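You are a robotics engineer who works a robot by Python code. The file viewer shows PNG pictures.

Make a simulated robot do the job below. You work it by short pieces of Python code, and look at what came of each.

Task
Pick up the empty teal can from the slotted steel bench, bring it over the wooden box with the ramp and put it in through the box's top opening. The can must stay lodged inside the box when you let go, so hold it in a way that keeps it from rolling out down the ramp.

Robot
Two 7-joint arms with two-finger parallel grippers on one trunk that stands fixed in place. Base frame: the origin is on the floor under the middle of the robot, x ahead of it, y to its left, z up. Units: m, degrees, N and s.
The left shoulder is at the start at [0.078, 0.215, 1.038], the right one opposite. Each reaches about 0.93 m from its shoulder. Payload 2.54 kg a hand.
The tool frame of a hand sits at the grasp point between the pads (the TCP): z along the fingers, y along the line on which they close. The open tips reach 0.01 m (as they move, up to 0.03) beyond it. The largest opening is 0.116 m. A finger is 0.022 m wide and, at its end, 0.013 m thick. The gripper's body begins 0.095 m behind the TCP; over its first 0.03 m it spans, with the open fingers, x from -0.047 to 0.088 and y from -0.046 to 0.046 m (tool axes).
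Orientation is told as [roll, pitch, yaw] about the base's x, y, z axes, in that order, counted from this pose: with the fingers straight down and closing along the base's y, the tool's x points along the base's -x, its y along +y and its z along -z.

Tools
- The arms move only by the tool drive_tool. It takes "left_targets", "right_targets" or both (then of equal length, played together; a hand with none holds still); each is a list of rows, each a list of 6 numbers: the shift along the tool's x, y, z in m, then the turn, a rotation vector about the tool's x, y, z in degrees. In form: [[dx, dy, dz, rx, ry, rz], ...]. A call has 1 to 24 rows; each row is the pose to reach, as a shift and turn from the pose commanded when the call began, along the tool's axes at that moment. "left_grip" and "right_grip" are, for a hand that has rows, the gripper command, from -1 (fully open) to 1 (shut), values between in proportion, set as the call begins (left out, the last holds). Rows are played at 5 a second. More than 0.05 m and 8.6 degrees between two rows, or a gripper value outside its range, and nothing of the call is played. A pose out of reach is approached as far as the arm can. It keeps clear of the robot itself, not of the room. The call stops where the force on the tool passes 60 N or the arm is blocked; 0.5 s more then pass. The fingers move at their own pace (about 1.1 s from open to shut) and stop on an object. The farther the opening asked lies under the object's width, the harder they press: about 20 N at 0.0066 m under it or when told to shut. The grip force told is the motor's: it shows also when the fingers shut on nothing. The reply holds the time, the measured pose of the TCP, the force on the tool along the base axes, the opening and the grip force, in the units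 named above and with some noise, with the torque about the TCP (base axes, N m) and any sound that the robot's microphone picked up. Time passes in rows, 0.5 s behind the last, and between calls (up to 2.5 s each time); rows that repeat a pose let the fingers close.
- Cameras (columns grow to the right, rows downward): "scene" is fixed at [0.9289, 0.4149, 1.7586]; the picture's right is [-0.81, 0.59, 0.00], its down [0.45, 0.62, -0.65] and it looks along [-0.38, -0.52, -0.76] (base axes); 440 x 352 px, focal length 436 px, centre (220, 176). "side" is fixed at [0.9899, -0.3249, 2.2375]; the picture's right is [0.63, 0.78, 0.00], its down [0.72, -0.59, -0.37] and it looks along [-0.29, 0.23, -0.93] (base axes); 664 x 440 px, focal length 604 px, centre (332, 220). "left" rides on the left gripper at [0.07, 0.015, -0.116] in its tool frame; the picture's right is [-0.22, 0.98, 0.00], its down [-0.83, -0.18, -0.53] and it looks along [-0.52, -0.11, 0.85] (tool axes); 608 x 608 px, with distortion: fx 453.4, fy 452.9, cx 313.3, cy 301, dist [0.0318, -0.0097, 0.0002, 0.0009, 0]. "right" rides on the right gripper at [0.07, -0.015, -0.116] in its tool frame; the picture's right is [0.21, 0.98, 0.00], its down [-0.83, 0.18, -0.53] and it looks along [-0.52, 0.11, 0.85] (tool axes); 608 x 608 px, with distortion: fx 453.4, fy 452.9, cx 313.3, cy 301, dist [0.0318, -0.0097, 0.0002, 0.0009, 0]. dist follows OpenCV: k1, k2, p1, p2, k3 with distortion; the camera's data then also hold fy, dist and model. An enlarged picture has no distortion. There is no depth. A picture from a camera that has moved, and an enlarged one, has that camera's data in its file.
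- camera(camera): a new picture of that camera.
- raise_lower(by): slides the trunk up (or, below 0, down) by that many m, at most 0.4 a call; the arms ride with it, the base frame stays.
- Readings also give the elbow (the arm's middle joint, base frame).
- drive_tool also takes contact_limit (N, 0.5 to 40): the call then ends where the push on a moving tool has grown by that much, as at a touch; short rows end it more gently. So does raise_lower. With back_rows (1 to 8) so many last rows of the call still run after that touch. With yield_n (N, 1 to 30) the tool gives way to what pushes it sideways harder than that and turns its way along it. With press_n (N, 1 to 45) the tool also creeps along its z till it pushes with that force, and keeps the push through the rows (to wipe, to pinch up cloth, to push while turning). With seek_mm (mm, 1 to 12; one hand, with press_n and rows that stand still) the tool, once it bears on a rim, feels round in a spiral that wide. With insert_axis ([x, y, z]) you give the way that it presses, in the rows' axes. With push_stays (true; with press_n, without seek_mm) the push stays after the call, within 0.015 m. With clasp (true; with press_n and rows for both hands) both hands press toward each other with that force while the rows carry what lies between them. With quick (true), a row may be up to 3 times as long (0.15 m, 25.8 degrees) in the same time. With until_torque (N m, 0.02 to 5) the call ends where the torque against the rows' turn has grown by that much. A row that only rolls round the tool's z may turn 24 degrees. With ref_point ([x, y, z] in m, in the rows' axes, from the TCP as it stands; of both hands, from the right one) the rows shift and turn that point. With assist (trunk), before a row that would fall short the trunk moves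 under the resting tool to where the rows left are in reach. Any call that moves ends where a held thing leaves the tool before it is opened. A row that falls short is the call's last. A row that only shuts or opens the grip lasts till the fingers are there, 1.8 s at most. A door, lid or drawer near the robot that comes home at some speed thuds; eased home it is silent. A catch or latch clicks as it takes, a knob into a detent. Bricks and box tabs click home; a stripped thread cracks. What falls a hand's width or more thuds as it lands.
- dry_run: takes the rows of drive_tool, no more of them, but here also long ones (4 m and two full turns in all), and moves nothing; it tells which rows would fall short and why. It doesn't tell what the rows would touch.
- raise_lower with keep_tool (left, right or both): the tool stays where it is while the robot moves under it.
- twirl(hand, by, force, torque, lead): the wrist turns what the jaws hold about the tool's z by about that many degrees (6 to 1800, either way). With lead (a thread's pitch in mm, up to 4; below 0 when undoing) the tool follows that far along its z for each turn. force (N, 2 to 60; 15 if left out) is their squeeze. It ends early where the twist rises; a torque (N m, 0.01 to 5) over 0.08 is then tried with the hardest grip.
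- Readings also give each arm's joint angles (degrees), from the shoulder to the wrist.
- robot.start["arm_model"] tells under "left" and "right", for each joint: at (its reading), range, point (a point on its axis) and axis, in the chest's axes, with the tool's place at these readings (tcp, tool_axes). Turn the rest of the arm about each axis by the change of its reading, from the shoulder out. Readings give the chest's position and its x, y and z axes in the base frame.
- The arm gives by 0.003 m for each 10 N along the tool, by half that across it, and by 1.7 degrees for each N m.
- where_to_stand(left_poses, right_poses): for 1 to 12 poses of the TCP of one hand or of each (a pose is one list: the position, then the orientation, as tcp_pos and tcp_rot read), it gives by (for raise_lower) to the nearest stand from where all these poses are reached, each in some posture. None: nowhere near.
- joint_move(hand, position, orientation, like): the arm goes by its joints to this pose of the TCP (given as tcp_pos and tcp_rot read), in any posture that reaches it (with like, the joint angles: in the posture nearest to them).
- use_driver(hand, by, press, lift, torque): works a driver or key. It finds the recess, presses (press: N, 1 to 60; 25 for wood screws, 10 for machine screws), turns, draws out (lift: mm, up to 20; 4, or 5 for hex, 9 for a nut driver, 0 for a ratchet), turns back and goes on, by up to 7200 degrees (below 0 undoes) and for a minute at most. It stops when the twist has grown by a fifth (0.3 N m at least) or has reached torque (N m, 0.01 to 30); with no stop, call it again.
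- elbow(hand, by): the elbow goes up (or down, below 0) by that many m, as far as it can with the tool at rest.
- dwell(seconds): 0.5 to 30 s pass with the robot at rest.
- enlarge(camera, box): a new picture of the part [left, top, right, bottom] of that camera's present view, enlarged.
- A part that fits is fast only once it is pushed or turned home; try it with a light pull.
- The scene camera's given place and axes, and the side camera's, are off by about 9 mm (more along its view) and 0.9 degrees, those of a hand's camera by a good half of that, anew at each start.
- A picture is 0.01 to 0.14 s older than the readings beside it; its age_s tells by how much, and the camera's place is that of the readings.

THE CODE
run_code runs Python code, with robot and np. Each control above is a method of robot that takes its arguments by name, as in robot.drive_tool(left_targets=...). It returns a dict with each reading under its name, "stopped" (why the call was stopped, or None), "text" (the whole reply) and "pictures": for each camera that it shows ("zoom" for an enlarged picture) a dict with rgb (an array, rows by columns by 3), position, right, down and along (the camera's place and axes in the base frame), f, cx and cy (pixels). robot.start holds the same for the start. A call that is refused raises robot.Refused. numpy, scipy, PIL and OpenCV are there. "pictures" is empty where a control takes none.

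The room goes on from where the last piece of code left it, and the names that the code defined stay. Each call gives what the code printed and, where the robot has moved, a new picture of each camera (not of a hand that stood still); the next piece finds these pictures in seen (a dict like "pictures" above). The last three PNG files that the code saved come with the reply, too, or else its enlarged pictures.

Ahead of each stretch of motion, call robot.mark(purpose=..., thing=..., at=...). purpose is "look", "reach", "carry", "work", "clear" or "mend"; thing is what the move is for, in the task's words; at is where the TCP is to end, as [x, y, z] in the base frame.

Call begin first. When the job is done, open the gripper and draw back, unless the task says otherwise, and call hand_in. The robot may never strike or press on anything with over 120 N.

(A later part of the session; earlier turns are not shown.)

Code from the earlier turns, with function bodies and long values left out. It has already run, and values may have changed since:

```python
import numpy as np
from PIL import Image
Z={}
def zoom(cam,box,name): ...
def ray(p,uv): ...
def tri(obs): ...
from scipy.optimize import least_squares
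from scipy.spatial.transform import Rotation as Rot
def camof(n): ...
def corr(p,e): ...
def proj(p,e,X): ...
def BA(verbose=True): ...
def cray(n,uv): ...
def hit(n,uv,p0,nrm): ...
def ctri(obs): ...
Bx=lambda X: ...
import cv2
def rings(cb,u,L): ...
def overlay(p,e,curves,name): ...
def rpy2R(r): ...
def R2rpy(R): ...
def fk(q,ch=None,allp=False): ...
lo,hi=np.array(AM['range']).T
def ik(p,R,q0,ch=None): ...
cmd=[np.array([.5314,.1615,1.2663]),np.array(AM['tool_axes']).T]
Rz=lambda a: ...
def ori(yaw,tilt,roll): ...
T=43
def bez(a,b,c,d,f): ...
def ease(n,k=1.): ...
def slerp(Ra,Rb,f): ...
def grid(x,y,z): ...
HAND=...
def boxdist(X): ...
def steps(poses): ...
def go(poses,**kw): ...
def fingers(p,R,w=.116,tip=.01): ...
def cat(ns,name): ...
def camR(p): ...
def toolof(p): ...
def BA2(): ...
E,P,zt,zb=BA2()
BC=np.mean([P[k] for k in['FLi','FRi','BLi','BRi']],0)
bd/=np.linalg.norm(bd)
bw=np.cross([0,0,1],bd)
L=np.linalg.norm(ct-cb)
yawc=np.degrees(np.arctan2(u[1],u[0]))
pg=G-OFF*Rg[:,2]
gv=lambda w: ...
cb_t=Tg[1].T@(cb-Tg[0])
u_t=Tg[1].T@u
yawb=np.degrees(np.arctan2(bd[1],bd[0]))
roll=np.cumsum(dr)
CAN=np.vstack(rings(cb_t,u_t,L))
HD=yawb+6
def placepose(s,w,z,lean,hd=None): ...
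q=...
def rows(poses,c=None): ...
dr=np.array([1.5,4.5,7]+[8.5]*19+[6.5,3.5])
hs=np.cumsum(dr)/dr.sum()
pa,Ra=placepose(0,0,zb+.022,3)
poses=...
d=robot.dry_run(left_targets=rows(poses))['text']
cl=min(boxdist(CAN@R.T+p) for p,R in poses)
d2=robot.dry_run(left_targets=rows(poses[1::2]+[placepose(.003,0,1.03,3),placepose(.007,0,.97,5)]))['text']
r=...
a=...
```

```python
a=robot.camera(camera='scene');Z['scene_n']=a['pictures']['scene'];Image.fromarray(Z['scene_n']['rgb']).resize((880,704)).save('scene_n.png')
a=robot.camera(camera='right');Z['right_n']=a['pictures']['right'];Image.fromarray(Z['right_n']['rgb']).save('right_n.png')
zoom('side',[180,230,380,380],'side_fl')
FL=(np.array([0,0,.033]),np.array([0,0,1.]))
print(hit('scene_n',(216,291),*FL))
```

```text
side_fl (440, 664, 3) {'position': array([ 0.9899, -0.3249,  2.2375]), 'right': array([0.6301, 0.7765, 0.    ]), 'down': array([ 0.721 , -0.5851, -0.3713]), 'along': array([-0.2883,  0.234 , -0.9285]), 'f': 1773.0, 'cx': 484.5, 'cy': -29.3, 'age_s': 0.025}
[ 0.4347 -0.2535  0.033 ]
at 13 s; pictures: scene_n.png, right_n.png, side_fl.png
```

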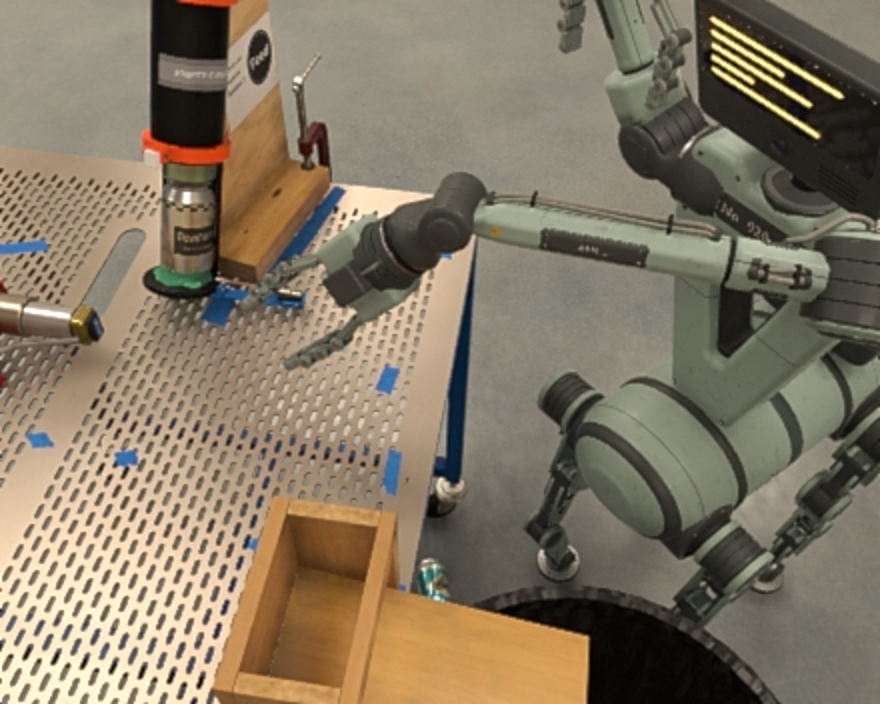

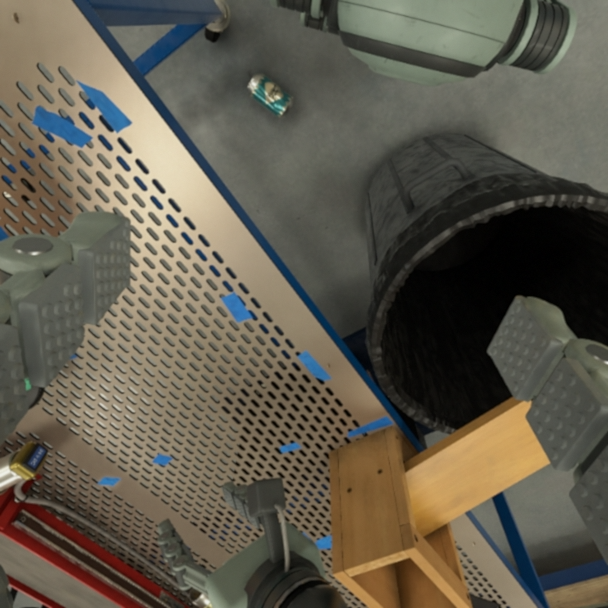

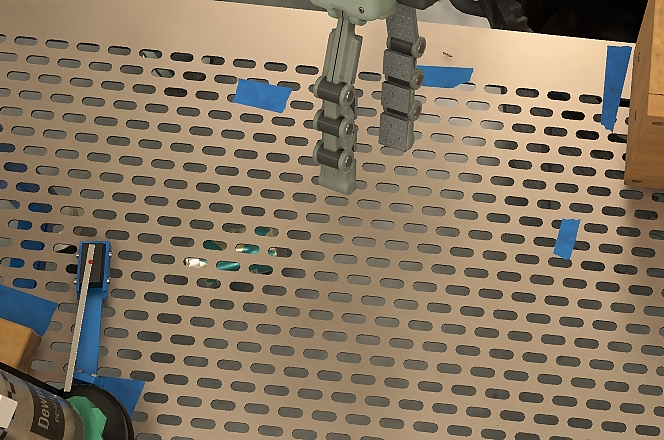

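```python
zoom('right',[220,45,320,145],'right_fl')
zoom('scene',[185,262,255,318],'scene_fl')
zoom('right',[40,0,460,420],'right_wide')
up=np.array([0,0,1.]);H=lambda z:(np.array([0,0,z]),up)
for nm,uv in[('corner',(108,217)),('edge',(380,244)),('edge2',(660,272)),('sideedge',(50,438))]:
    X=hit('side_n',uv,*H(zt));print(nm,X,Bx(X))
Z['scene_0']=robot.start['pictures']['scene'];Z['side_0']=robot.start['pictures']['side'];Z['left_0']=robot.start['pictures']['left']
for nm,o in{'caster':{'scene_0':(218,254),'right_n':(213,34)},'nose':{'scene_0':(302,244),'side_0':(248,188)},'hipR':{'scene_0':(283,199),'side_0':(202,213),'right_n':(295,2)},'footR':{'scene_0':(279,281),'right_n':(350,25)},'can':{'scene_n':(216,291),'right_n':(270,95),'side_fl':(235,255)}}.items():
    X,e=ctri(o);print(nm,X,e,Bx(X))
print('foot',hit('scene_0',(279,281),*H(0.01)),'binbase',hit('right_n',(405,148),*H(0)),hit('right_n',(450,133),*H(0)))
for yaw in(30,-150):
  for tl in(0,20,40):
    print(yaw,tl,robot.where_to_stand(right_poses=[[.435,-.25,.045]+R2rpy(ori(35,tl,0 if yaw==30 else 180)).tolist()])['text'])
```

```text
right_fl (608, 608, 3) {'position': array([ 0.2373, -0.1446,  1.3816]), 'right': array([-0.2139,  0.9769,  0.001 ]), 'down': array([0.8259, 0.1804, 0.5342]), 'along': array([ 0.5216,  0.1151, -0.8454]), 'f': 2769.2, 'cx': 567.5, 'cy': 1554.6, 'age_s': 0.038}
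scene_fl (352, 440, 3) {'position': array([0.9289, 0.4149, 1.7586]), 'right': array([-0.8081,  0.589 ,  0.    ]), 'down': array([ 0.4486,  0.6154, -0.6481]), 'along': array([-0.3818, -0.5238, -0.7615]), 'f': 2739.1, 'cx': 220.0, 'cy': -540.6, 'age_s': 0.03}
right_wide (608, 608, 3) {'position': array([ 0.2373, -0.1446,  1.3816]), 'right': array([-0.2139,  0.9769,  0.001 ]), 'down': array([0.8259, 0.1804, 0.5342]), 'along': array([ 0.5216,  0.1151, -0.8454]), 'f': 661.6, 'cx': 395.0, 'cy': 434.5, 'age_s': 0.038}
corner [ 0.2505 -0.3884  0.8891] [-0.0591 -0.7493  0.8891]
edge [0.7128 0.0767 0.8891] [-0.0619 -0.0936  0.8891]
edge2 [1.1797 0.5456 0.8891] [-0.0641  0.5682  0.8891]
sideedge [ 0.604  -0.7456  0.8891] [ 0.4435 -0.7512  0.8891]
caster [ 0.3202 -0.4006  0.0228] [3.5, 3.5] [-0.0012 -0.7085  0.0228]
nose [ 0.2584 -0.0222  0.5515] [7.0, 7.0] [-0.3127 -0.4851  0.5515]
hipR [ 0.2244 -0.1808  0.5758] [13.2, 16.2, 4.9] [-0.2245 -0.6212  0.5758]
footR [ 0.2366 -0.0813  0.1645] [11.8, 11.8] [-0.2864 -0.5423  0.1645]
can [ 0.4379 -0.2411  0.0415] [8.6, 9.3, 7.4] [-0.031  -0.5126  0.0415]
foot [ 0.1777 -0.1384  0.01  ] binbase [0.4932 0.1751 0.    ] [0.4249 0.2889 0.    ]
30 0 by: None
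30 20 by: -0.2
30 40 by: None
-150 0 by: None
-150 20 by: -0.2
-150 40 by: None
at 13 s; pictures: scene, side, right_fl.png, scene_fl.png, right_wide.png
```

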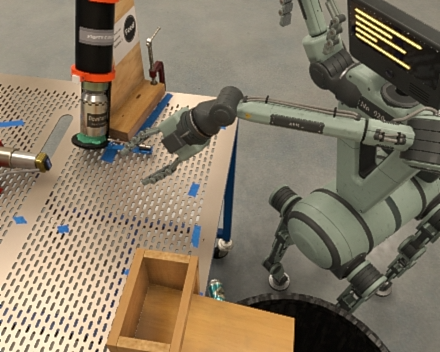

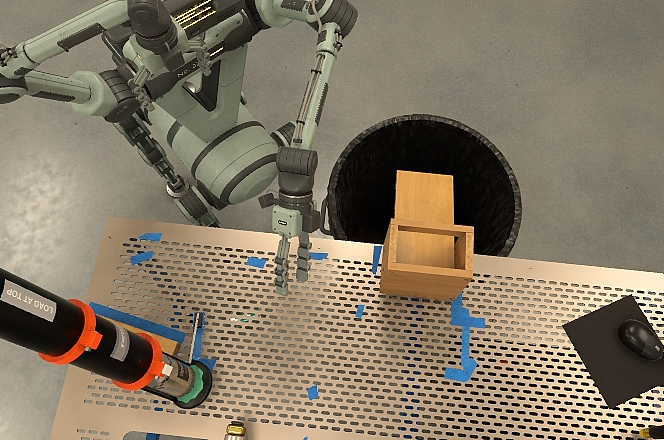

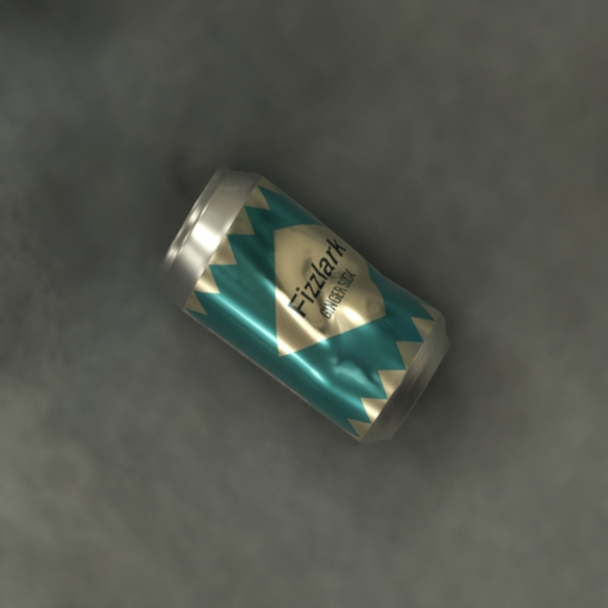

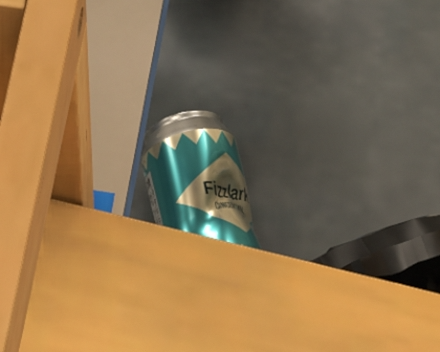

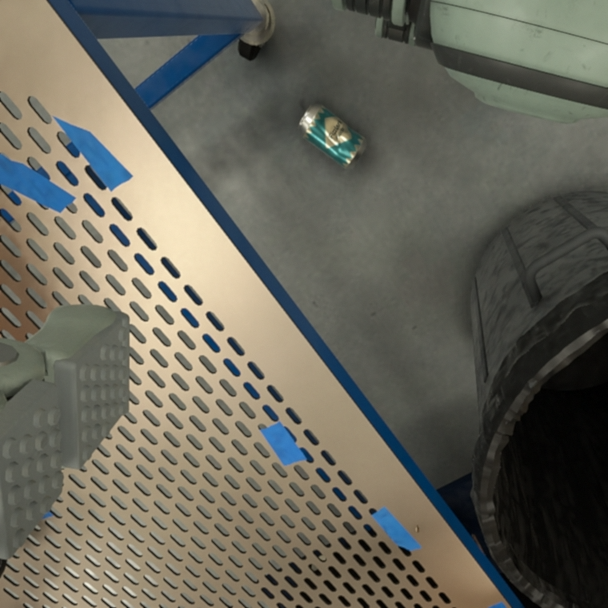

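```python
def undist(n,uv):
    p=Z[n]
    if 'dist' not in p:return uv
    K=np.array([[p['f'],0,p['cx']],[0,p['fy'],p['cy']],[0,0,1]])
    return cv2.undistortPoints(np.array([[uv]],float),K,p['dist'],P=K)[0,0]
rim={'side_0':[(329,190),(345,146),(390,119),(430,115),(480,132),(512,170),(521,210),(508,255)],'left_0':[(250,130),(256,80),(280,5),(262,205),(300,272)],'right_n':[(366,345),(385,272),(450,213),(540,190),(385,410)],'scene_0':[(240,302),(280,293),(330,305),(370,332)]}
def rr_(v):
    return [np.linalg.norm(hit(n,undist(n,uv),*H(v[2]))[:2]-v[:2])-v[3] for n,l in rim.items() for uv in l]
s=least_squares(rr_,[.6,.3,.6,.25]);BIN=s.x;print('bin',BIN,np.round(s.fun,3))
print('handle',hit('side_0',(321,215),*H(BIN[2]-.05)))
ftop=hit('right_fl',(193,222),*H(.033));fbot=hit('right_fl',(417,393),*H(.033));print(ftop,fbot,np.linalg.norm(ftop-fbot),np.degrees(np.arctan2(*(fbot-ftop)[1::-1])))
print('top from scene',hit('scene_fl',(183,122),*H(.033)))
zoom('side',[80,0,340,250],'side_body')
zoom('scene',[190,60,440,340],'scene_body')
zoom('right',[60,0,260,200],'right_leg')
```

```text
bin [0.6544 0.3191 0.684  0.279 ] [-0.006  0.005  0.003  0.005  0.007 -0.002 -0.009 -0.01  -0.006 -0.006
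  0.002  0.     0.019 -0.007  0.005  0.01   0.003  0.013 -0.01  -0.006
 -0.006 -0.003]
handle [0.4868 0.0777 0.634 ]
[ 0.4131 -0.2878  0.033 ] [ 0.4611 -0.1784  0.033 ] 0.1194404771025572 66.32395266641934
top from scene [ 0.4152 -0.294   0.033 ]
side_body (440, 664, 3) {'position': array([ 0.9899, -0.3249,  2.2375]), 'right': array([0.6301, 0.7765, 0.    ]), 'down': array([ 0.721 , -0.5851, -0.3713]), 'along': array([-0.2883,  0.234 , -0.9285]), 'f': 1063.8, 'cx': 546.7, 'cy': 387.2, 'age_s': 0.025}
scene_body (352, 440, 3) {'position': array([0.9289, 0.4149, 1.7586]), 'right': array([-0.8081,  0.589 ,  0.    ]), 'down': array([ 0.4486,  0.6154, -0.6481]), 'along': array([-0.3818, -0.5238, -0.7615]), 'f': 547.8, 'cx': 163.4, 'cy': 145.8, 'age_s': 0.03}
right_leg (608, 608, 3) {'position': array([ 0.2373, -0.1446,  1.3816]), 'right': array([-0.2139,  0.9769,  0.001 ]), 'down': array([0.8259, 0.1804, 0.5342]), 'along': array([ 0.5216,  0.1151, -0.8454]), 'f': 1390.3, 'cx': 770.1, 'cy': 914.1, 'age_s': 0.038}
at 13 s; pictures: side_body.png, scene_body.png, right_leg.png
```

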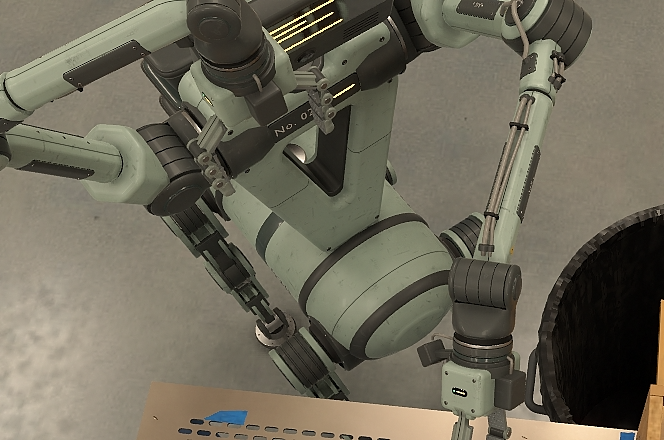

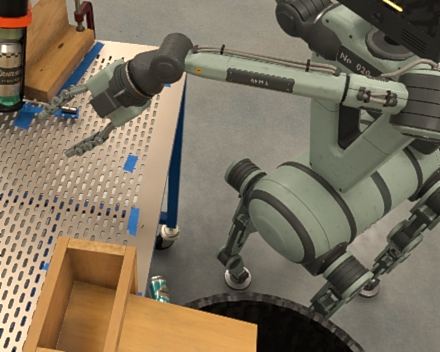

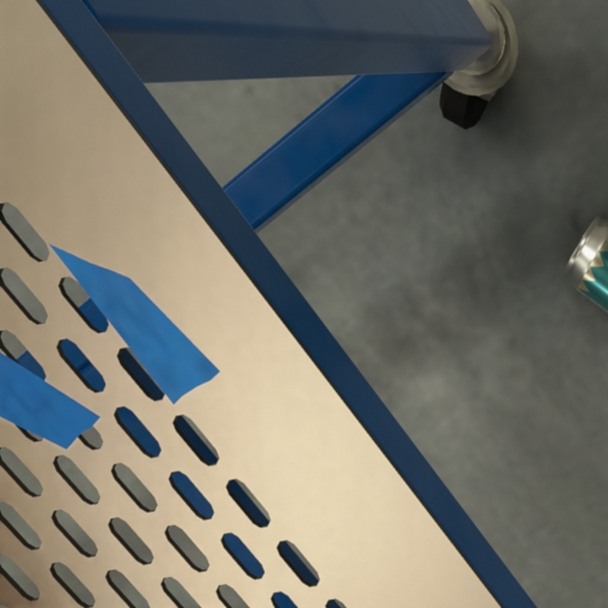

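```python
print('frame bottom',Bx(hit('right_leg',(260,235),BC-bd*.06,bd)),'leg',Bx(hit('right_leg',(492,45),*H(.12))),Bx(hit('right_leg',(455,70),*H(.12))),Bx(hit('right_leg',(105,28),*H(.83))))
AMs=robot.start['arm_model']
def rod(a,t):
    K=np.array([[0,-a[2],a[1]],[a[2],0,-a[0]],[-a[1],a[0],0]]);return np.eye(3)+np.sin(t)*K+(1-np.cos(t))*K@K
AX={h:[np.array(a)/np.linalg.norm(a) for a in AMs[h]['axis']] for h in AMs};PT={h:np.array(AMs[h]['point']) for h in AMs}
def FK(h,q,dz=0):
    A=AMs[h];ch=np.array([.0478,0,1.038+dz]);R=np.eye(3);t=np.zeros(3);ps=[]
    for i in range(7):
        p=PT[h][i];ps.append(R@p+t+ch);Ri=rod(AX[h][i],np.radians(q[i]-A['at'][i]));t=t+R@(p-Ri@p);R=R@Ri
    return R@np.array(A['tcp'])+t+ch,R@np.array(A['tool_axes']).T,np.array(ps)
def IK(h,p,R,q0,dz=0,w=.02):
    q0=np.clip(q0,lo+.1,hi-.1)
    def r(q):
        pp,RR,_=FK(h,q,dz);return np.r_[(pp-p)*1000,np.degrees(Rot.from_matrix(RR@R.T).as_rotvec())*3,(q-q0)*w]
    s=least_squares(r,q0,bounds=(lo,hi));return s.x,np.linalg.norm(s.fun[:6])
HS=np.array([[0,s*.068,z,.017] for s in(-1,1) for z in(0,-.03,-.06)]+[[0,s*.045,-.09,.02] for s in(-1,1)]+[[0,0,-.125,.058],[.075,-.015,-.13,.03],[-.05,0,-.14,.035],[0,0,-.18,.045]])
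def spheres(h,q,dz,can=None):
    p,R,J=FK(h,q,dz)
    S=[np.r_[J[1]+(J[3]-J[1])*f,r] for f,r in[(.3,.06),(.5,.045),(.65,.045),(.8,.045),(1,.06)]]+[np.r_[J[3]+(J[5]-J[3])*f,r] for f,r in[(.2,.045),(.35,.04),(.5,.04),(.65,.04),(.8,.04),(1,.045)]]
    Hs=HS if can is None else np.vstack([HS,can])
    return np.vstack([S,np.c_[Hs[:,:3]@R.T+p,Hs[:,3]]])
def sdbox(b,l,u_):
    d=np.maximum(np.array(l)-b,b-np.array(u_));return np.linalg.norm(np.maximum(d,0),axis=1)+np.minimum(d.max(1),0)
def sdcap(X,a,b,r):
    a=np.array(a);b=np.array(b);t=np.clip((X-a)@(b-a)/((b-a)@(b-a)),0,1);return np.linalg.norm(X-a-t[:,None]*(b-a),axis=1)-r
def clear(S,dz):
    X=S[:,:3];b=np.stack([(X-BC)@bd,(X-BC)@bw,X[:,2]],1);o={}
    o['top']=sdbox(b,[-.063,-.752,.825],[1,1,.889]);o['leg']=sdbox(b,[-.06,-.745,0],[0,-.68,.85]);o['brace']=sdbox(b,[-.05,-.74,.12],[1,-.68,.3])
    o['box']=sdbox(b,[-.056,-.086,.88],[.056,.086,1.075]);o['ramp']=sdbox(b,[-.25,-.07,.9],[0,.07,.96])
    o['dev']=sdbox(b,[.13,-.75,.88],[.45,-.47,1.6])
    d=np.stack([np.linalg.norm(X[:,:2]-BIN[:2],axis=1)-(.225+.06*np.clip(X[:,2]/.684,0,1)),X[:,2]-.69],1);o['bin']=np.linalg.norm(np.maximum(d,0),axis=1)+np.minimum(d.max(1),0)
    o['handle']=sdcap(X,[.44,.11,.6],[.535,.045,.6],.04)
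    Y=X-[0,0,dz]
    o['body']=sdcap(Y,[-.3,0,.52],[.16,0,.52],.13);o['hip']=sdcap(Y,[.2,-.18,.52],[.2,.18,.52],.07);o['rleg']=sdcap(X,[.2,-.17,.52+dz],[.25,-.15,.25+dz/2],.05)
    o['col']=sdcap(Y,[.04,0,.6],[.04,0,1.05],.11);o['head']=sdbox(Y,[-.05,-.15,1.12],[.14,.15,1.36])
    return {k:v-S[:,3] for k,v in o.items()}
def pathclear(h,qs,dz,can=None,n=25):
    o={}
    for a,b in zip(qs,qs[1:]):
        for f in np.linspace(0,1,n):
            for k,v in clear(spheres(h,a+(b-a)*f,dz,can),dz).items():o[k]=min(o.get(k,9),v.min())
    return {k:round(float(v),3) for k,v in o.items() if v<.12}
fu=(ftop-fbot)/np.linalg.norm(ftop-fbot);fc=(ftop+fbot)/2+[.001,-.003,0];fy=np.degrees(np.arctan2(fu[1],fu[0]))
TS=18;Rf=ori(fy,TS,0);pf=fc-fu*.005-.012*Rf[:,2];DZ=-.26
qR=np.array(r['right_joint angles']);rng=np.random.default_rng(0);sols=[]
for i in range(60):
    q,e=IK('right',pf-.11*Rf[:,2],Rf,rng.uniform(lo,hi)*.8,DZ)
    if e<.5:sols.append(q)
for q in sorted(sols,key=lambda q:q[2]):
    print(np.round(q),np.round(FK('right',q,0)[2][3],2),pathclear('right',[q,q],0,n=1),'|',pathclear('right',[qR,q],0))
```

```text
] [ 0.32 -0.36  0.83] {'top': -0.06, 'leg': -0.059, 'dev': 0.113, 'handle': 0.099, 'rleg': 0.103, 'col': 0.11} | {'top': -0.082, 'leg': -0.059, 'box': -0.034, 'ramp': -0.02, 'dev': 0.044, 'bin': 0.062, 'handle': 0.043, 'rleg': 0.103, 'col': 0.11, 'head': 0.053}
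[ 45.  27. -91.  72.  52. -78. 170.] [ 0.31 -0.36  0.81] {'top': -0.048, 'leg': -0.068, 'handle': 0.099, 'rleg': 0.103, 'col': 0.109} | {'top': -0.091, 'leg': -0.068, 'box': -0.04, 'ramp': -0.024, 'dev': 0.044, 'bin': 0.065, 'handle': 0.043, 'rleg': 0.103, 'col': 0.109, 'head': 0.053}
[ 34.  26. -71.  72.  39. -85. 163.] [ 0.26 -0.35  0.77] {'top': -0.007, 'leg': -0.043, 'handle': 0.099, 'rleg': 0.103, 'col': 0.102} | {'top': -0.085, 'leg': -0.061, 'box': -0.056, 'ramp': -0.027, 'dev': 0.045, 'bin': 0.069, 'handle': 0.043, 'rleg': 0.103, 'col': 0.102, 'head': 0.053}
[  33.   25.  -70.   72. -143.   86.  -18.] [ 0.26 -0.35  0.77] {'top': -0.003, 'leg': -0.04, 'handle': 0.099, 'rleg': 0.103, 'col': 0.101} | {'top': -0.088, 'leg': -0.061, 'dev': 0.046, 'bin': 0.074, 'handle': 0.049, 'rleg': 0.103, 'col': 0.101, 'head': 0.053}
[ 31.  24. -65.  72.  34. -87. 160.] [ 0.25 -0.34  0.76] {'top': 0.009, 'leg': -0.03, 'handle': 0.099, 'rleg': 0.103, 'col': 0.099} | {'top': -0.086, 'leg': -0.063, 'box': -0.06, 'ramp': -0.026, 'dev': 0.047, 'bin': 0.067, 'handle': 0.043, 'rleg': 0.103, 'col': 0.099, 'head': 0.053}
[  28.   23.  -61.   72. -149.   88.  -22.] [ 0.24 -0.34  0.75] {'top': 0.02, 'leg': -0.02, 'handle': 0.099, 'rleg': 0.103, 'col': 0.096} | {'top': -0.088, 'leg': -0.059, 'dev': 0.048, 'bin': 0.068, 'handle': 0.044, 'rleg': 0.103, 'col': 0.096, 'head': 0.052}
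[  28.   23.  -59.   72. -150.   89.  -23.] [ 0.24 -0.34  0.75] {'top': 0.025, 'leg': -0.015, 'handle': 0.099, 'rleg': 0.103, 'col': 0.095} | {'top': -0.087, 'leg': -0.055, 'dev': 0.048, 'bin': 0.067, 'handle': 0.043, 'rleg': 0.103, 'col': 0.095, 'head': 0.052}
[ 20.  18. -45.  72.  18. -92. 149.] [ 0.21 -0.31  0.73] {'top': 0.069, 'leg': 0.025, 'handle': 0.099, 'hip': 0.103, 'rleg': 0.103, 'col': 0.085} | {'top': -0.088, 'leg': -0.037, 'box': -0.06, 'ramp': -0.007, 'dev': 0.054, 'bin': 0.058, 'handle': 0.042, 'hip': 0.103, 'rleg': 0.103, 'col': 0.085, 'head': 0.05}
[  19.   17.  -43.   72. -164.   93.  -32.] [ 0.2  -0.3   0.72] {'top': 0.076, 'leg': 0.032, 'handle': 0.099, 'hip': 0.099, 'rleg': 0.103, 'col': 0.083} | {'top': -0.086, 'leg': -0.032, 'box': 0.094, 'ramp': 0.111, 'dev': 0.055, 'bin': 0.052, 'handle': 0.035, 'hip': 0.099, 'rleg': 0.103, 'col': 0.083, 'head': 0.05}
[ 13.   6. -24.  72.  -2. -94. 135.] [ 0.17 -0.25  0.7 ] {'leg': 0.088, 'handle': 0.099, 'body': 0.114, 'hip': 0.062, 'rleg': 0.084, 'col': 0.064} | {'top': -0.078, 'leg': 0.012, 'box': -0.056, 'ramp': -0.002, 'dev': 0.068, 'bin': 0.054, 'handle': 0.044, 'body': 0.114, 'hip': 0.062, 'rleg': 0.084, 'col': 0.064, 'head': 0.047}
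[ 12.   5. -22.  72.  -4. -94. 134.] [ 0.17 -0.24  0.7 ] {'leg': 0.094, 'handle': 0.099, 'body': 0.108, 'hip': 0.059, 'rleg': 0.081, 'col': 0.062} | {'top': -0.075, 'leg': 0.018, 'box': -0.057, 'ramp': 0.004, 'dev': 0.069, 'bin': 0.055, 'handle': 0.045, 'body': 0.108, 'hip': 0.059, 'rleg': 0.081, 'col': 0.062, 'head': 0.046}
[ 10.  -3. -10.  72. 164.  93. -55.] [ 0.16 -0.19  0.7 ] {'handle': 0.099, 'body': 0.072, 'hip': 0.05, 'rleg': 0.071, 'col': 0.047} | {'top': -0.072, 'leg': 0.053, 'box': 0.116, 'dev': 0.053, 'bin': 0.112, 'handle': 0.078, 'body': 0.072, 'hip': 0.05, 'rleg': 0.071, 'col': 0.047, 'head': 0.043}
[  9.  -6.  -6.  72. -20. -92. 122.] [ 0.15 -0.18  0.7 ] {'handle': 0.099, 'body': 0.061, 'hip': 0.051, 'rleg': 0.071, 'col': 0.04} | {'top': -0.071, 'leg': 0.065, 'box': -0.046, 'ramp': 0.014, 'dev': 0.084, 'bin': 0.061, 'handle': 0.055, 'body': 0.061, 'hip': 0.051, 'rleg': 0.071, 'col': 0.04, 'head': 0.042}
[  9. -14.   5.  72. -32. -88. 114.] [ 0.15 -0.13  0.71] {'handle': 0.099, 'body': 0.037, 'hip': 0.057, 'rleg': 0.082, 'col': 0.002} | {'top': -0.07, 'leg': 0.099, 'box': -0.022, 'ramp': 0.054, 'dev': 0.096, 'bin': 0.068, 'handle': 0.059, 'body': 0.037, 'hip': 0.057, 'rleg': 0.082, 'col': 0.002, 'head': 0.038}
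[  9. -16.   8.  72. -34. -87. 113.] [ 0.15 -0.12  0.71] {'handle': 0.099, 'body': 0.034, 'hip': 0.059, 'rleg': 0.085, 'col': -0.004} | {'top': -0.075, 'leg': 0.104, 'box': -0.021, 'ramp': 0.061, 'dev': 0.099, 'bin': 0.071, 'handle': 0.06, 'body': 0.034, 'hip': 0.059, 'rleg': 0.085, 'col': -0.004, 'head': 0.037}
[ 11. -23.  19.  72. 137.  82. -73.] [ 0.16 -0.08  0.72] {'handle': 0.099, 'body': 0.03, 'hip': 0.072, 'rleg': 0.103, 'col': -0.024, 'head': 0.118} | {'top': -0.083, 'box': 0.117, 'dev': 0.037, 'handle': 0.08, 'body': 0.03, 'hip': 0.072, 'rleg': 0.103, 'col': -0.024, 'head': 0.034}
[ 11. -23.  19.  72. 137.  82. -73.] [ 0.16 -0.08  0.72] {'handle': 0.099, 'body': 0.03, 'hip': 0.072, 'rleg': 0.103, 'col': -0.024, 'head': 0.118} | {'top': -0.083, 'box': 0.117, 'dev': 0.037, 'handle': 0.08, 'body': 0.03, 'hip': 0.072, 'rleg': 0.103, 'col': -0.024, 'head': 0.034}
[ 11. -23.  19.  72. 137.  82. -73.] [ 0.16 -0.08  0.72] {'handle': 0.099, 'body': 0.03, 'hip': 0.072, 'rleg': 0.103, 'col': -0.024, 'head': 0.118} | {'top': -0.083, 'box': 0.117, 'dev': 0.037, 'handle': 0.08, 'body': 0.03, 'hip': 0.072, 'rleg': 0.103, 'col': -0.024, 'head': 0.034}
[ 11. -23.  19.  72. 137.  82. -73.] [ 0.16 -0.08  0.72] {'handle': 0.099, 'body': 0.03, 'hip': 0.072, 'rleg': 0.103, 'col': -0.024, 'head': 0.118} | {'top': -0.083, 'box': 0.117, 'dev': 0.037, 'handle': 0.08, 'body': 0.03, 'hip': 0.072, 'rleg': 0.103, 'col': -0.024, 'head': 0.034}
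[ 11. -23.  19.  72. 137.  82. -73.] [ 0.16 -0.08  0.72] {'handle': 0.099, 'body': 0.03, 'hip': 0.072, 'rleg': 0.103, 'col': -0.024, 'head': 0.118} | {'top': -0.083, 'box': 0.117, 'dev': 0.037, 'handle': 0.08, 'body': 0.03, 'hip': 0.072, 'rleg': 0.103, 'col': -0.024, 'head': 0.034}
[ 11. -23.  19.  72. -43. -82. 107.] [ 0.16 -0.08  0.72] {'handle': 0.099, 'body': 0.03, 'hip': 0.072, 'rleg': 0.103, 'col': -0.024, 'head': 0.118} | {'top': -0.087, 'box': -0.011, 'ramp': 0.084, 'dev': 0.111, 'bin': 0.086, 'handle': 0.065, 'body': 0.03, 'hip': 0.072, 'rleg': 0.103, 'col': -0.024, 'head': 0.034}
[ 11. -23.  19.  72. 137.  82. -73.] [ 0.16 -0.08  0.72] {'handle': 0.099, 'body': 0.03, 'hip': 0.072, 'rleg': 0.103, 'col': -0.024, 'head': 0.118} | {'top': -0.083, 'box': 0.117, 'dev': 0.037, 'handle': 0.08, 'body': 0.03, 'hip': 0.072, 'rleg': 0.103, 'col': -0.024, 'head': 0.034}
[ 11. -23.  19.  72. -43. -82. 107.] [ 0.16 -0.08  0.72] {'handle': 0.099, 'body': 0.03, 'hip': 0.072, 'rleg': 0.103, 'col': -0.024, 'head': 0.118} | {'top': -0.087, 'box': -0.011, 'ramp': 0.084, 'dev': 0.111, 'bin': 0.086, 'handle': 0.065, 'body': 0.03, 'hip': 0.072, 'rleg': 0.103, 'col': -0.024, 'head': 0.034}
[ 11. -23.  19.  72. -43. -82. 107.] [ 0.16 -0.08  0.72] {'handle': 0.099, 'body': 0.03, 'hip': 0.072, 'rleg': 0.103, 'col': -0.024, 'head': 0.118} | {'top': -0.087, 'box': -0.011, 'ramp': 0.084, 'dev': 0.111, 'bin': 0.086, 'handle': 0.065, 'body': 0.03, 'hip': 0.072, 'rleg': 0.103, 'col': -0.024, 'head': 0.034}
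[ 11. -23.  19.  72. -43. -82. 107.] [ 0.16 -0.08  0.72] {'handle': 0.099, 'body': 0.03, 'hip': 0.072, 'rleg': 0.103, 'col': -0.024, 'head': 0.118} | {'top': -0.087, 'box': -0.011, 'ramp': 0.084, 'dev': 0.111, 'bin': 0.086, 'handle': 0.065, 'body': 0.03, 'hip': 0.072, 'rleg': 0.103, 'col': -0.024, 'head': 0.034}
[ 11. -23.  19.  72. -43. -82. 107.] [ 0.16 -0.08  0.72] {'handle': 0.099, 'body': 0.03, 'hip': 0.072, 'rleg': 0.103, 'col': -0.024, 'head': 0.118} | {'top': -0.087, 'box': -0.011, 'ramp': 0.084, 'dev': 0.111, 'bin': 0.086, 'handle': 0.065, 'body': 0.03, 'hip': 0.072, 'rleg': 0.103, 'col': -0.024, 'head': 0.034}
[ 11. -23.  19.  72. -43. -82. 107.] [ 0.16 -0.08  0.72] {'handle': 0.099, 'body': 0.03, 'hip': 0.072, 'rleg': 0.103, 'col': -0.024, 'head': 0.118} | {'top': -0.087, 'box': -0.011, 'ramp': 0.085, 'dev': 0.111, 'bin': 0.086, 'handle': 0.065, 'body': 0.03, 'hip': 0.072, 'rleg': 0.103, 'col': -0.024, 'head': 0.034}
at 13 s; pictures: none, as the robot has not moved
```

```python
from scipy.optimize import minimize
qL=np.array(r['left_joint angles'])
pW=np.array([.62,.24,1.33]);RW=ori(-35,47,-180)
posesW=[(bez(cmd[0],cmd[0]+[-.02,.04,.12],pW+[0,-.15,0],pW,f),slerp(cmd[1],RW,f)) for f in ease(20,.7)]
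q=qL.copy()
for p,R in posesW:q,e=IK('left',p,R,q)
qW=q;print('left wait',np.round(qW),e,steps(posesW),min(boxdist(HAND@R.T+p) for p,R in posesW),pathclear('left',[qW,qW],DZ,n=1),robot.dry_run(left_targets=rows(posesW))['text'])
SL=spheres('left',qW,0)
def allclear(q,can=None):
    S=spheres('right',q,0,can);c=clear(S,0)
    c['left']=(np.linalg.norm(S[:,None,:3]-SL[None,:,:3],axis=2)-SL[None,:,3]).min(1)-S[:,3];return c
SELF=('body','hip','rleg','col','head')
def plan(qa,qb,nv,can=None,init=None,n=14):
    def res(v):
        qs=[qa]+list(v.reshape(nv,7))+[qb];out=[]
        for a,b in zip(qs,qs[1:]):
            out+=list((b-a)*np.array([1,1,1,1,.5,.5,.3])*.00012)
            pa_,pb_=FK('right',a)[0],FK('right',b)[0]
            for f in np.linspace(0,1,n)[1:]:
                q=a+(b-a)*f;c=allclear(q,can)
                out+=[max(0,(.05 if k in SELF else .09)-x.min()) for k,x in c.items()]
                p=FK('right',q)[0];out+=[max(0,sdcap(p[None],pa_,pb_,0)[0]-.15),max(0,min(pa_[2],pb_[2])-.02-p[2])]
        return np.array(out)
    x0=np.concatenate([qa+(qb-qa)*(i+1)/(nv+1) for i in range(nv)]) if init is None else init
    s=least_squares(res,np.clip(x0,np.tile(lo+6,nv),np.tile(hi-6,nv)),bounds=(np.tile(lo+5,nv),np.tile(hi-5,nv)),x_scale=20,diff_step=1e-3,max_nfev=40)
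    return [qa]+list(s.x.reshape(nv,7))+[qb],s.cost
pf_pre=pf+[0,0,.11]
qA,e=IK('right',pf_pre,Rf,np.array([13,6,-24,72,-2,-94,135.]),DZ);print('qA',np.round(qA),e,pathclear('right',[qA,qA],0,n=1))
for init in(None,np.array([80,-10,-30,100,0,0,0.]),np.array([100,-15,-120,90,0,0,0.])):
    qs,c=plan(qR,qA,1,init=init);print(c,np.round(qs[1]),FK('right',qs[1])[0],pathclear('right',qs,0))
CANS=np.array([[*(Rf.T@(fc+fu*t-pf)),.04] for t in(-.035,0,.035)])
for hd in(-40,-20,0,20):
    Rs=ori(hd,90-TS,180);ps_=np.r_[(BC+bd*.12-bw*.29)[:2],zt+.066]-.012*Rs[:,2];best=[]
    for i in range(25):
        q,e=IK('right',ps_,Rs,np.r_[45,0,rng.uniform(-60,0),100,rng.uniform(-150,150,3)*[1,.6,1]])
        if e<.5:best.append((round(min(pathclear('right',[q,q],0,n=1).values()),3),round(min((q-lo).min(),(hi-q).min())),np.round(q).tolist(),round(clear(spheres('right',q,0),0)['top'][:11].min(),3)))
    print(hd,ps_,*sorted(best,key=lambda b:-min(b[1],25)-b[3]*300)[:4],sep='\n  ')
```

```text
left wait [ 160.   34. -137.   60.  151.  -74.  161.] 0.00025984091127560246 (np.float64(0.036371661684552144), np.float64(8.254871513811262)) 0.12685982600491888 {'ramp': 0.093, 'col': 0.118, 'head': 0.06} every row is in reach
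qA [  9.  10. -22.  77.  -0. -95. 133.] 0.0015680386104108613 {'leg': 0.074, 'hip': 0.066, 'rleg': 0.09, 'col': 0.069}
0.07196207693358825 [ 120.   16. -106.   38. -101.  -13.   46.] [ 0.86   -0.0859  1.4283] {'top': -0.088, 'leg': 0.008, 'box': 0.02, 'ramp': 0.087, 'dev': 0.059, 'bin': 0.104, 'handle': 0.086, 'hip': 0.066, 'rleg': 0.09, 'col': 0.069, 'head': 0.037}
0.07006510924124829 [ 109.    2. -130.  112.  -40. -110.  167.] [0.53   0.113  1.0828] {'top': -0.052, 'leg': 0.031, 'box': 0.036, 'ramp': 0.047, 'bin': -0.004, 'handle': 0.01, 'hip': 0.066, 'rleg': 0.09, 'col': 0.069, 'head': 0.026}
0.04848723789186904 [  93.  -18. -121.  119.  -14. -110.  -16.] [0.387  0.2366 0.9121] {'top': 0.012, 'leg': 0.063, 'ramp': 0.073, 'bin': -0.037, 'handle': -0.003, 'hip': 0.066, 'rleg': 0.09, 'col': 0.033, 'head': 0.013}
-40
  [ 0.6934 -0.1835  0.9588]
  (0.03, 5, [37.0, -18.0, -14.0, 99.0, 120.0, 83.0, 33.0], np.float64(0.067))
  (0.031, 3, [37.0, -20.0, -12.0, 99.0, 118.0, 81.0, 31.0], np.float64(0.071))
  (0.03, 0, [36.0, -23.0, -9.0, 99.0, 116.0, 78.0, 30.0], np.float64(0.077))
  (0.03, 0, [36.0, -23.0, -9.0, 99.0, 116.0, 78.0, 30.0], np.float64(0.077))
-20
  [ 0.6914 -0.1869  0.9588]
  (0.03, 15, [33.0, -8.0, -12.0, 112.0, 147.0, 80.0, 18.0], np.float64(0.042))
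  (0.03, 15, [33.0, -8.0, -12.0, 112.0, 147.0, 80.0, 18.0], np.float64(0.041))
  (0.005, 25, [38.0, 7.0, -23.0, 112.0, -24.0, -88.0, -147.0], np.float64(0.005))
  (0.027, 0, [87.0, 41.0, -87.0, 112.0, -164.0, 92.0, 89.0], np.float64(0.075))
0
  [ 0.6907 -0.1908  0.9588]
  (0.03, 26, [73.0, 53.0, -71.0, 118.0, 17.0, -68.0, -109.0], np.float64(0.033))
  (0.003, 26, [65.0, 50.0, -61.0, 118.0, 16.0, -70.0, -114.0], np.float64(0.003))
  (-0.028, 26, [58.0, 47.0, -53.0, 118.0, 15.0, -71.0, -120.0], np.float64(-0.028))
  (0.029, 0, [33.0, -23.0, 11.0, 118.0, -11.0, -75.0, 160.0], np.float64(0.039))
20
  [ 0.6914 -0.1947  0.9588]
  (0.03, 30, [73.0, 63.0, -71.0, 114.0, 35.0, -39.0, -127.0], np.float64(0.068))
  (0.03, 30, [65.0, 61.0, -60.0, 114.0, 37.0, -41.0, -133.0], np.float64(0.048))
  (0.03, 30, [64.0, 61.0, -60.0, 114.0, 37.0, -41.0, -133.0], np.float64(0.047))
  (0.03, 30, [63.0, 60.0, -59.0, 114.0, 37.0, -42.0, -134.0], np.float64(0.044))
at 13 s; pictures: scene, side
```

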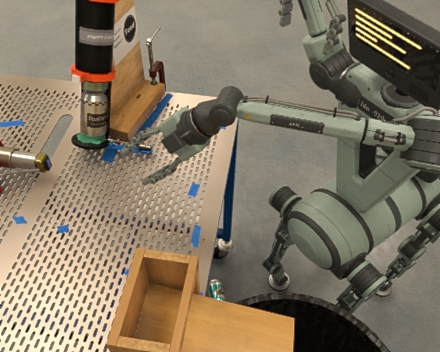

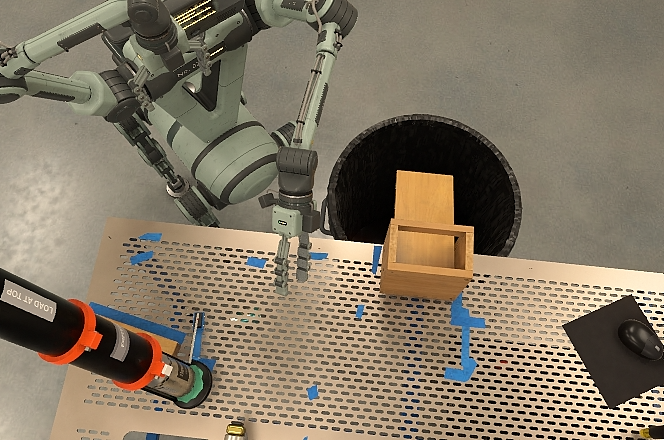

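```python
HS=np.array([[0,s*.068,z,.017] for s in(-1,1) for z in(0,-.03,-.06)]+[[0,s*.045,-.09,.02] for s in(-1,1)]+[[0,0,-.125,.055],[.075,-.015,-.13,.028],[0,0,-.18,.042]])
def rodv(a,t):
    K=np.array([[0,-a[2],a[1]],[a[2],0,-a[0]],[-a[1],a[0],0]]);return np.eye(3)+np.sin(t)[:,None,None]*K+(1-np.cos(t))[:,None,None]*(K@K)
def FKv(h,Q,dz=0):
    A=AMs[h];ch=np.array([.0478,0,1.038+dz]);N=len(Q);R=np.tile(np.eye(3),(N,1,1));t=np.zeros((N,3));ps=[]
    for i in range(7):
        p=PT[h][i];ps.append(R@p+t+ch);Ri=rodv(AX[h][i],np.radians(Q[:,i]-A['at'][i]));t=t+np.einsum('nij,nj->ni',R,p-Ri@p);R=R@Ri
    return R@np.array(A['tcp'])+t+ch,R@np.array(A['tool_axes']).T,np.stack(ps,1)
UA=np.array([(.3,.06),(.55,.045),(.8,.045),(1,.06)]);FA=np.array([(.25,.045),(.5,.04),(.75,.04),(1,.045)])
def clearv(Q,can=None,dz=0):
    p,R,J=FKv('right',Q,dz);Hs=HS if can is None else np.vstack([HS,can])
    X=np.concatenate([J[:,1,None]+(J[:,3]-J[:,1])[:,None]*UA[None,:,0,None],J[:,3,None]+(J[:,5]-J[:,3])[:,None]*FA[None,:,0,None],np.einsum('nij,kj->nki',R,Hs[:,:3])+p[:,None]],1)
    rad=np.r_[UA[:,1],FA[:,1],Hs[:,3]];N,K=X.shape[:2]
    c={k:v.reshape(N,K).min(1) for k,v in clear(np.c_[X.reshape(-1,3),np.tile(rad,N)],dz).items()}
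    pl,_,JL=FK('left',qW,dz);Xf=X.reshape(-1,3)
    c['left']=(np.minimum.reduce([sdcap(Xf,JL[1],JL[3],.06),sdcap(Xf,JL[3],JL[5],.05),sdcap(Xf,JL[5],pl,.09)]).reshape(N,K)-rad).min(1)
    return c,p
def pcost(Ws,can=None,n=10):
    M,m,_=Ws.shape;f=np.linspace(0,1,n)
    Q=Ws[:,:-1,None]+(Ws[:,1:]-Ws[:,:-1])[:,:,None]*f[None,None,:,None]
    c,p=clearv(Q.reshape(-1,7),can);p=p.reshape(M,m-1,n,3);cost=np.zeros(M)
    for k,v in c.items():
        x=np.maximum(0,(.045 if k in SELF else .08)-v.reshape(M,-1));cost+=(x**2).sum(1)*.3+(x**2).max(1)*3
    a=p[:,:,:1];d=p[:,:,-1:]-a;t=np.clip(((p-a)*d).sum(-1)/((d*d).sum(-1)+1e-9),0,1);dev=np.linalg.norm(p-a-t[...,None]*d,axis=-1)
    cost+=(np.maximum(0,dev-.14)**2).sum((1,2))+(np.maximum(0,np.minimum(p[:,:,:1,2],p[:,:,-1:,2])-.02-p[...,2])**2).sum((1,2))
    cost+=np.linalg.norm(np.diff(p,axis=2),axis=-1).sum((1,2))*.003+np.linalg.norm(np.diff(Ws,axis=1)*[1,1,1,1,.6,.6,.4],axis=-1).sum(1)*1e-5
    return cost
def cem(W0,can=None,it=45,M=160,sd0=18,seed=0):
    g=np.random.default_rng(seed);W0=np.array(W0,float);mu=W0[1:-1].copy();sd=np.full(mu.shape,sd0*1.)
    for i in range(it):
        V=np.clip(mu+sd*g.standard_normal((M,)+mu.shape),lo+5,hi-5);V[0]=mu
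        Ws=np.concatenate([np.tile(W0[:1],(M,1,1)),V,np.tile(W0[-1:],(M,1,1))],1);c=pcost(Ws,can);e=V[np.argsort(c)[:M//8]]
        sd=.6*sd+.4*np.sqrt(((e-mu)**2).mean(0));mu=e.mean(0)
    W=np.vstack([W0[:1],mu,W0[-1:]]);return W,pcost(W[None],can)[0]
def report(W,can=None):
    for a,b in zip(W,W[1:]):
        c,p=clearv(a+(b-a)*np.linspace(0,1,40)[:,None],can);pp,RR,J=FK('right',b)
        print('  ',np.round(b).tolist(),'tcp',np.round(pp,2),'z',np.round(RR[:,2],2),'elb',np.round(J[3],2),{k:round(float(v.min()),3) for k,v in c.items() if v.min()<.09},'dev',round(sdcap(p,p[0],p[-1],0).max(),2))
TS=8;Rf=ori(fy,TS,0);pf=fc-fu*.006-.012*Rf[:,2];pf_pre=pf+[0,0,.11]
import time;t0=time.time()
qA,e=IK('right',pf_pre,Rf,np.array([9,0,-12,77,0,-95,133.]),DZ);print('A',e);report([qA,qA])
qB,e=IK('right',pf_pre,Rf,np.array([9,8,-22,77,-160,95,-40.]),DZ);print('B',e);report([qB,qB])
qC,e=IK('right',pf_pre,Rf,np.array([9,-12,2,77,155,95,-60.]),DZ);print('C',e);report([qC,qC])
WA,c=cem([qR,[110,20,-50,110,-10,-20,0],[25,-5,-30,122,-10,-95,110],qA]);print('A',c,time.time()-t0);report(WA)
WB,c=cem([qR,[90,15,-55,120,-130,105,-60],[25,-5,-35,122,-158,95,-40],qB]);print('B',c,time.time()-t0);report(WB)
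```

```text
A 0.0025600063588925625
code24:25: RuntimeWarning: invalid value encountered in divide
  a=np.array(a);b=np.array(b);t=np.clip((X-a)@(b-a)/((b-a)@(b-a)),0,1);return np.linalg.norm(X-a-t[:,None]*(b-a),axis=1)-r
   [4.0, 8.0, -12.0, 83.0, 2.0, -90.0, 125.0] tcp [ 0.44 -0.23  0.41] z [-0.06 -0.13 -0.99] elb [ 0.12 -0.26  0.69] {'leg': 0.071, 'hip': 0.059, 'rleg': 0.083, 'col': 0.064} dev nan
B 0.003023332097887622
   [8.0, 20.0, -27.0, 83.0, -164.0, 88.0, -43.0] tcp [ 0.44 -0.23  0.41] z [-0.06 -0.13 -0.99] elb [ 0.14 -0.32  0.71] {'leg': 0.037, 'col': 0.084} dev nan
C 0.004333648172691534
   [3.0, -8.0, 7.0, 83.0, 164.0, 88.0, -72.0] tcp [ 0.44 -0.23  0.41] z [-0.06 -0.13 -0.99] elb [ 0.12 -0.17  0.69] {'body': 0.051, 'hip': 0.047, 'rleg': 0.067, 'col': 0.016} dev nan
A 0.03714597697022751 4.848964691162109
   [139.0, 20.0, -100.0, 108.0, 10.0, 5.0, -19.0] tcp [0.37 0.25 1.24] z [ 0.06  0.99 -0.14] elb [ 0.3  -0.32  1.29] {'head': 0.036, 'left': 0.087} dev 0.03
   [42.0, -18.0, -52.0, 139.0, -21.0, -110.0, 66.0] tcp [0.43 0.1  1.07] z [ 0.9   0.39 -0.19] elb [ 0.31 -0.09  0.8 ] {'top': 0.006, 'col': 0.038, 'head': 0.031, 'left': 0.081} dev 0.09
   [4.0, 8.0, -12.0, 83.0, 2.0, -90.0, 125.0] tcp [ 0.44 -0.23  0.41] z [-0.06 -0.13 -0.99] elb [ 0.12 -0.26  0.69] {'top': 0.009, 'leg': 0.071, 'ramp': 0.086, 'bin': 0.043, 'handle': 0.042, 'body': 0.087, 'hip': 0.057, 'rleg': 0.079, 'col': 0.038, 'head': 0.037} dev 0.15
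B 0.018396119129117133 9.641624689102173
   [67.0, -18.0, -59.0, 109.0, -114.0, 110.0, -100.0] tcp [0.29 0.24 0.93] z [ 0.01  0.41 -0.91] elb [ 0.38 -0.09  0.92] {'top': 0.049, 'col': 0.05, 'head': 0.023, 'left': 0.085} dev 0.14
   [-11.0, 3.0, -20.0, 139.0, -159.0, 99.0, -27.0] tcp [ 0.36 -0.01  0.69] z [ 0.28  0.5  -0.82] elb [ 0.03 -0.22  0.69] {'top': 0.054, 'bin': 0.068, 'body': 0.068, 'hip': 0.053, 'rleg': 0.074, 'col': 0.043, 'head': 0.064, 'left': 0.085} dev 0.06
   [8.0, 20.0, -27.0, 83.0, -164.0, 88.0, -43.0] tcp [ 0.44 -0.23  0.41] z [-0.06 -0.13 -0.99] elb [ 0.14 -0.32  0.71] {'top': 0.06, 'leg': 0.037, 'handle': 0.073, 'body': 0.042, 'hip': 0.063, 'rleg': 0.09, 'col': 0.049} dev 0.05
at 13 s; pictures: none, as the robot has not moved
```

```python
import warnings;warnings.filterwarnings('ignore')
print('frame bottom',Bx(hit('right_leg',(260,235),BC-bd*.06,bd)),'leg',Bx(hit('right_leg',(492,45),*H(.12))),Bx(hit('right_leg',(455,70),*H(.12))),Bx(hit('right_leg',(105,28),*H(.83))))
TS=2;DZ=-.25;Rf=ori(fy,TS,0);pf=fc-fu*.010-.012*Rf[:,2];pf_pre=pf+[0,0,.085]
for q2,q3 in((12,-20),(16,-26),(20,-32)):
    qB,e=IK('right',pf_pre,Rf,np.array([12,q2,q3,70,-160,80,-40.]),DZ);print('B',e,np.round(IK('right',pf,Rf,qB,DZ)[0]));report([qB,qB])
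qB,e=IK('right',pf_pre,Rf,np.array([12,14,-25,70,-160,80,-40.]),DZ)
best=None
for sd in range(2):
    W,c=cem([qR,WB[1],WB[2],qB],sd0=12,seed=sd);print('B',c);report(W)
    if best is None or c<best[1]:best=(W,c)
WB=best[0]
CANS=np.array([[*(Rf.T@(fc+fu*t-pf)),.04] for t in(-.035,0,.035)])
for hd,s_,w_,q0 in((-35,.10,-.29,[37,-15,-14,99,-60,-83,-147]),(-10,.12,-.29,[100,30,-105,112,-150,92,95]),(15,.12,-.24,[100,40,-105,105,-140,60,80]),(25,.10,-.24,[100,40,-105,105,-140,60,80])):
    Rs=ori(hd,90-TS,180);ps_=np.r_[(BC+bd*s_+bw*w_)[:2],zt+.0705]-.012*Rs[:,2]
    qS,e=IK('right',ps_+[0,0,.07],Rs,np.array(q0,float));qS2,e2=IK('right',ps_,Rs,qS);print('set',hd,e,e2);report([qS,qS,qS2],CANS[:0])
```

```text
frame bottom [-0.06   -0.6401  0.8506] leg [-0.055  -0.7139  0.12  ] [-0.0205 -0.7164  0.12  ] [-0.0531 -0.716   0.83  ]
B 0.0022014852993736955 [  11.   13.  -26.   56. -163.   63.  -51.]
   [6.0, 18.0, -24.0, 78.0, -162.0, 79.0, -47.0] tcp [ 0.44 -0.23  0.38] z [-0.01 -0.03 -1.  ] elb [ 0.13 -0.32  0.71] {'leg': 0.031, 'hip': 0.079, 'col': 0.082} dev nan
B 0.002074187630827076 [  12.   15.  -29.   56. -161.   63.  -49.]
   [7.0, 20.0, -27.0, 78.0, -159.0, 78.0, -45.0] tcp [ 0.44 -0.23  0.38] z [-0.01 -0.03 -1.  ] elb [ 0.14 -0.33  0.71] {'leg': 0.025, 'hip': 0.084, 'col': 0.085} dev nan
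B 0.0020132262303931233 [  13.   16.  -33.   56. -158.   62.  -47.]
   [9.0, 23.0, -31.0, 78.0, -157.0, 77.0, -43.0] tcp [ 0.44 -0.23  0.38] z [-0.01 -0.03 -1.  ] elb [ 0.14 -0.34  0.72] {'leg': 0.02, 'col': 0.089} dev nan
B 0.021741516436839588
   [67.0, -18.0, -59.0, 108.0, -112.0, 110.0, -101.0] tcp [0.29 0.24 0.93] z [-0.02  0.39 -0.92] elb [ 0.38 -0.09  0.92] {'top': 0.049, 'col': 0.05, 'head': 0.023, 'left': 0.084} dev 0.14
   [-14.0, 3.0, -18.0, 139.0, -159.0, 94.0, -34.0] tcp [ 0.37 -0.02  0.68] z [ 0.34  0.51 -0.79] elb [ 0.01 -0.23  0.69] {'top': 0.054, 'bin': 0.067, 'body': 0.067, 'hip': 0.053, 'rleg': 0.074, 'col': 0.041, 'head': 0.064, 'left': 0.084} dev 0.07
   [7.0, 20.0, -26.0, 78.0, -160.0, 78.0, -46.0] tcp [ 0.44 -0.23  0.38] z [-0.01 -0.03 -1.  ] elb [ 0.14 -0.33  0.71] {'top': 0.066, 'leg': 0.027, 'handle': 0.076, 'body': 0.044, 'hip': 0.065, 'rleg': 0.086, 'col': 0.05} dev 0.06
B 0.021637671175065862
   [67.0, -18.0, -62.0, 104.0, -119.0, 110.0, -107.0] tcp [0.33 0.25 0.91] z [ 0.08  0.35 -0.93] elb [ 0.38 -0.09  0.92] {'top': 0.05, 'col': 0.05, 'head': 0.023} dev 0.14
   [-20.0, 5.0, -15.0, 139.0, -159.0, 76.0, -42.0] tcp [ 0.4  -0.04  0.69] z [ 0.52  0.52 -0.68] elb [-0.02 -0.24  0.7 ] {'top': 0.054, 'bin': 0.069, 'handle': 0.089, 'body': 0.067, 'hip': 0.053, 'rleg': 0.074, 'col': 0.042, 'head': 0.064} dev 0.07
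   [7.0, 20.0, -26.0, 78.0, -160.0, 78.0, -46.0] tcp [ 0.44 -0.23  0.38] z [-0.01 -0.03 -1.  ] elb [ 0.14 -0.33  0.71] {'top': 0.075, 'leg': 0.027, 'handle': 0.079, 'body': 0.054, 'hip': 0.068, 'rleg': 0.086, 'col': 0.053} dev 0.06
set -35 0.00180926436304771 0.0028653443405431732
   [36.0, -12.0, -21.0, 106.0, -61.0, -76.0, -147.0] tcp [ 0.68 -0.17  1.03] z [ 0.82 -0.57 -0.03] elb [ 0.29 -0.13  0.77] {'top': 0.074, 'col': 0.047} dev nan
   [28.0, -9.0, -23.0, 105.0, -64.0, -72.0, -138.0] tcp [ 0.68 -0.17  0.96] z [ 0.82 -0.57 -0.03] elb [ 0.26 -0.15  0.74] {'top': 0.02, 'col': 0.046} dev 0.0
set -10 0.07980008668005094 10.301714799899585
   [134.0, 30.0, -143.0, 119.0, -164.0, 74.0, 129.0] tcp [ 0.69 -0.19  1.03] z [ 0.98 -0.17 -0.04] elb [ 0.31 -0.38  1.24] {'dev': 0.071, 'head': 0.057} dev nan
   [127.0, 24.0, -147.0, 117.0, -164.0, 79.0, 137.0] tcp [ 0.69 -0.19  0.96] z [ 0.97 -0.22 -0.07] elb [ 0.35 -0.35  1.22] {'top': 0.027, 'dev': 0.071, 'head': 0.049} dev 0.0
set 15 0.1983437381109729 0.06358722542181698
   [47.0, 39.0, -34.0, 112.0, -164.0, 47.0, 40.0] tcp [ 0.73 -0.16  1.03] z [ 0.97  0.26 -0.04] elb [ 0.29 -0.43  0.86] {'top': -0.067, 'leg': -0.049, 'dev': 0.072} dev nan
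   [29.0, 20.0, -15.0, 110.0, -164.0, 44.0, 13.0] tcp [ 0.73 -0.16  0.96] z [ 0.97  0.26 -0.03] elb [ 0.26 -0.33  0.76] {'top': -0.077, 'leg': -0.082, 'dev': 0.072} dev 0.01
set 25 0.052509190550973264 0.03542929141107499
   [72.0, 57.0, -68.0, 111.0, -164.0, 29.0, 66.0] tcp [ 0.71 -0.15  1.03] z [ 0.91  0.42 -0.04] elb [ 0.28 -0.5   0.98] {'top': 0.048, 'dev': 0.049} dev nan
   [45.0, 49.0, -44.0, 110.0, -164.0, 28.0, 47.0] tcp [ 0.71 -0.15  0.96] z [ 0.91  0.42 -0.04] elb [ 0.26 -0.47  0.88] {'top': -0.033, 'leg': 0.003, 'dev': 0.049} dev 0.01
at 13 s; pictures: none, as the robot has not moved
```

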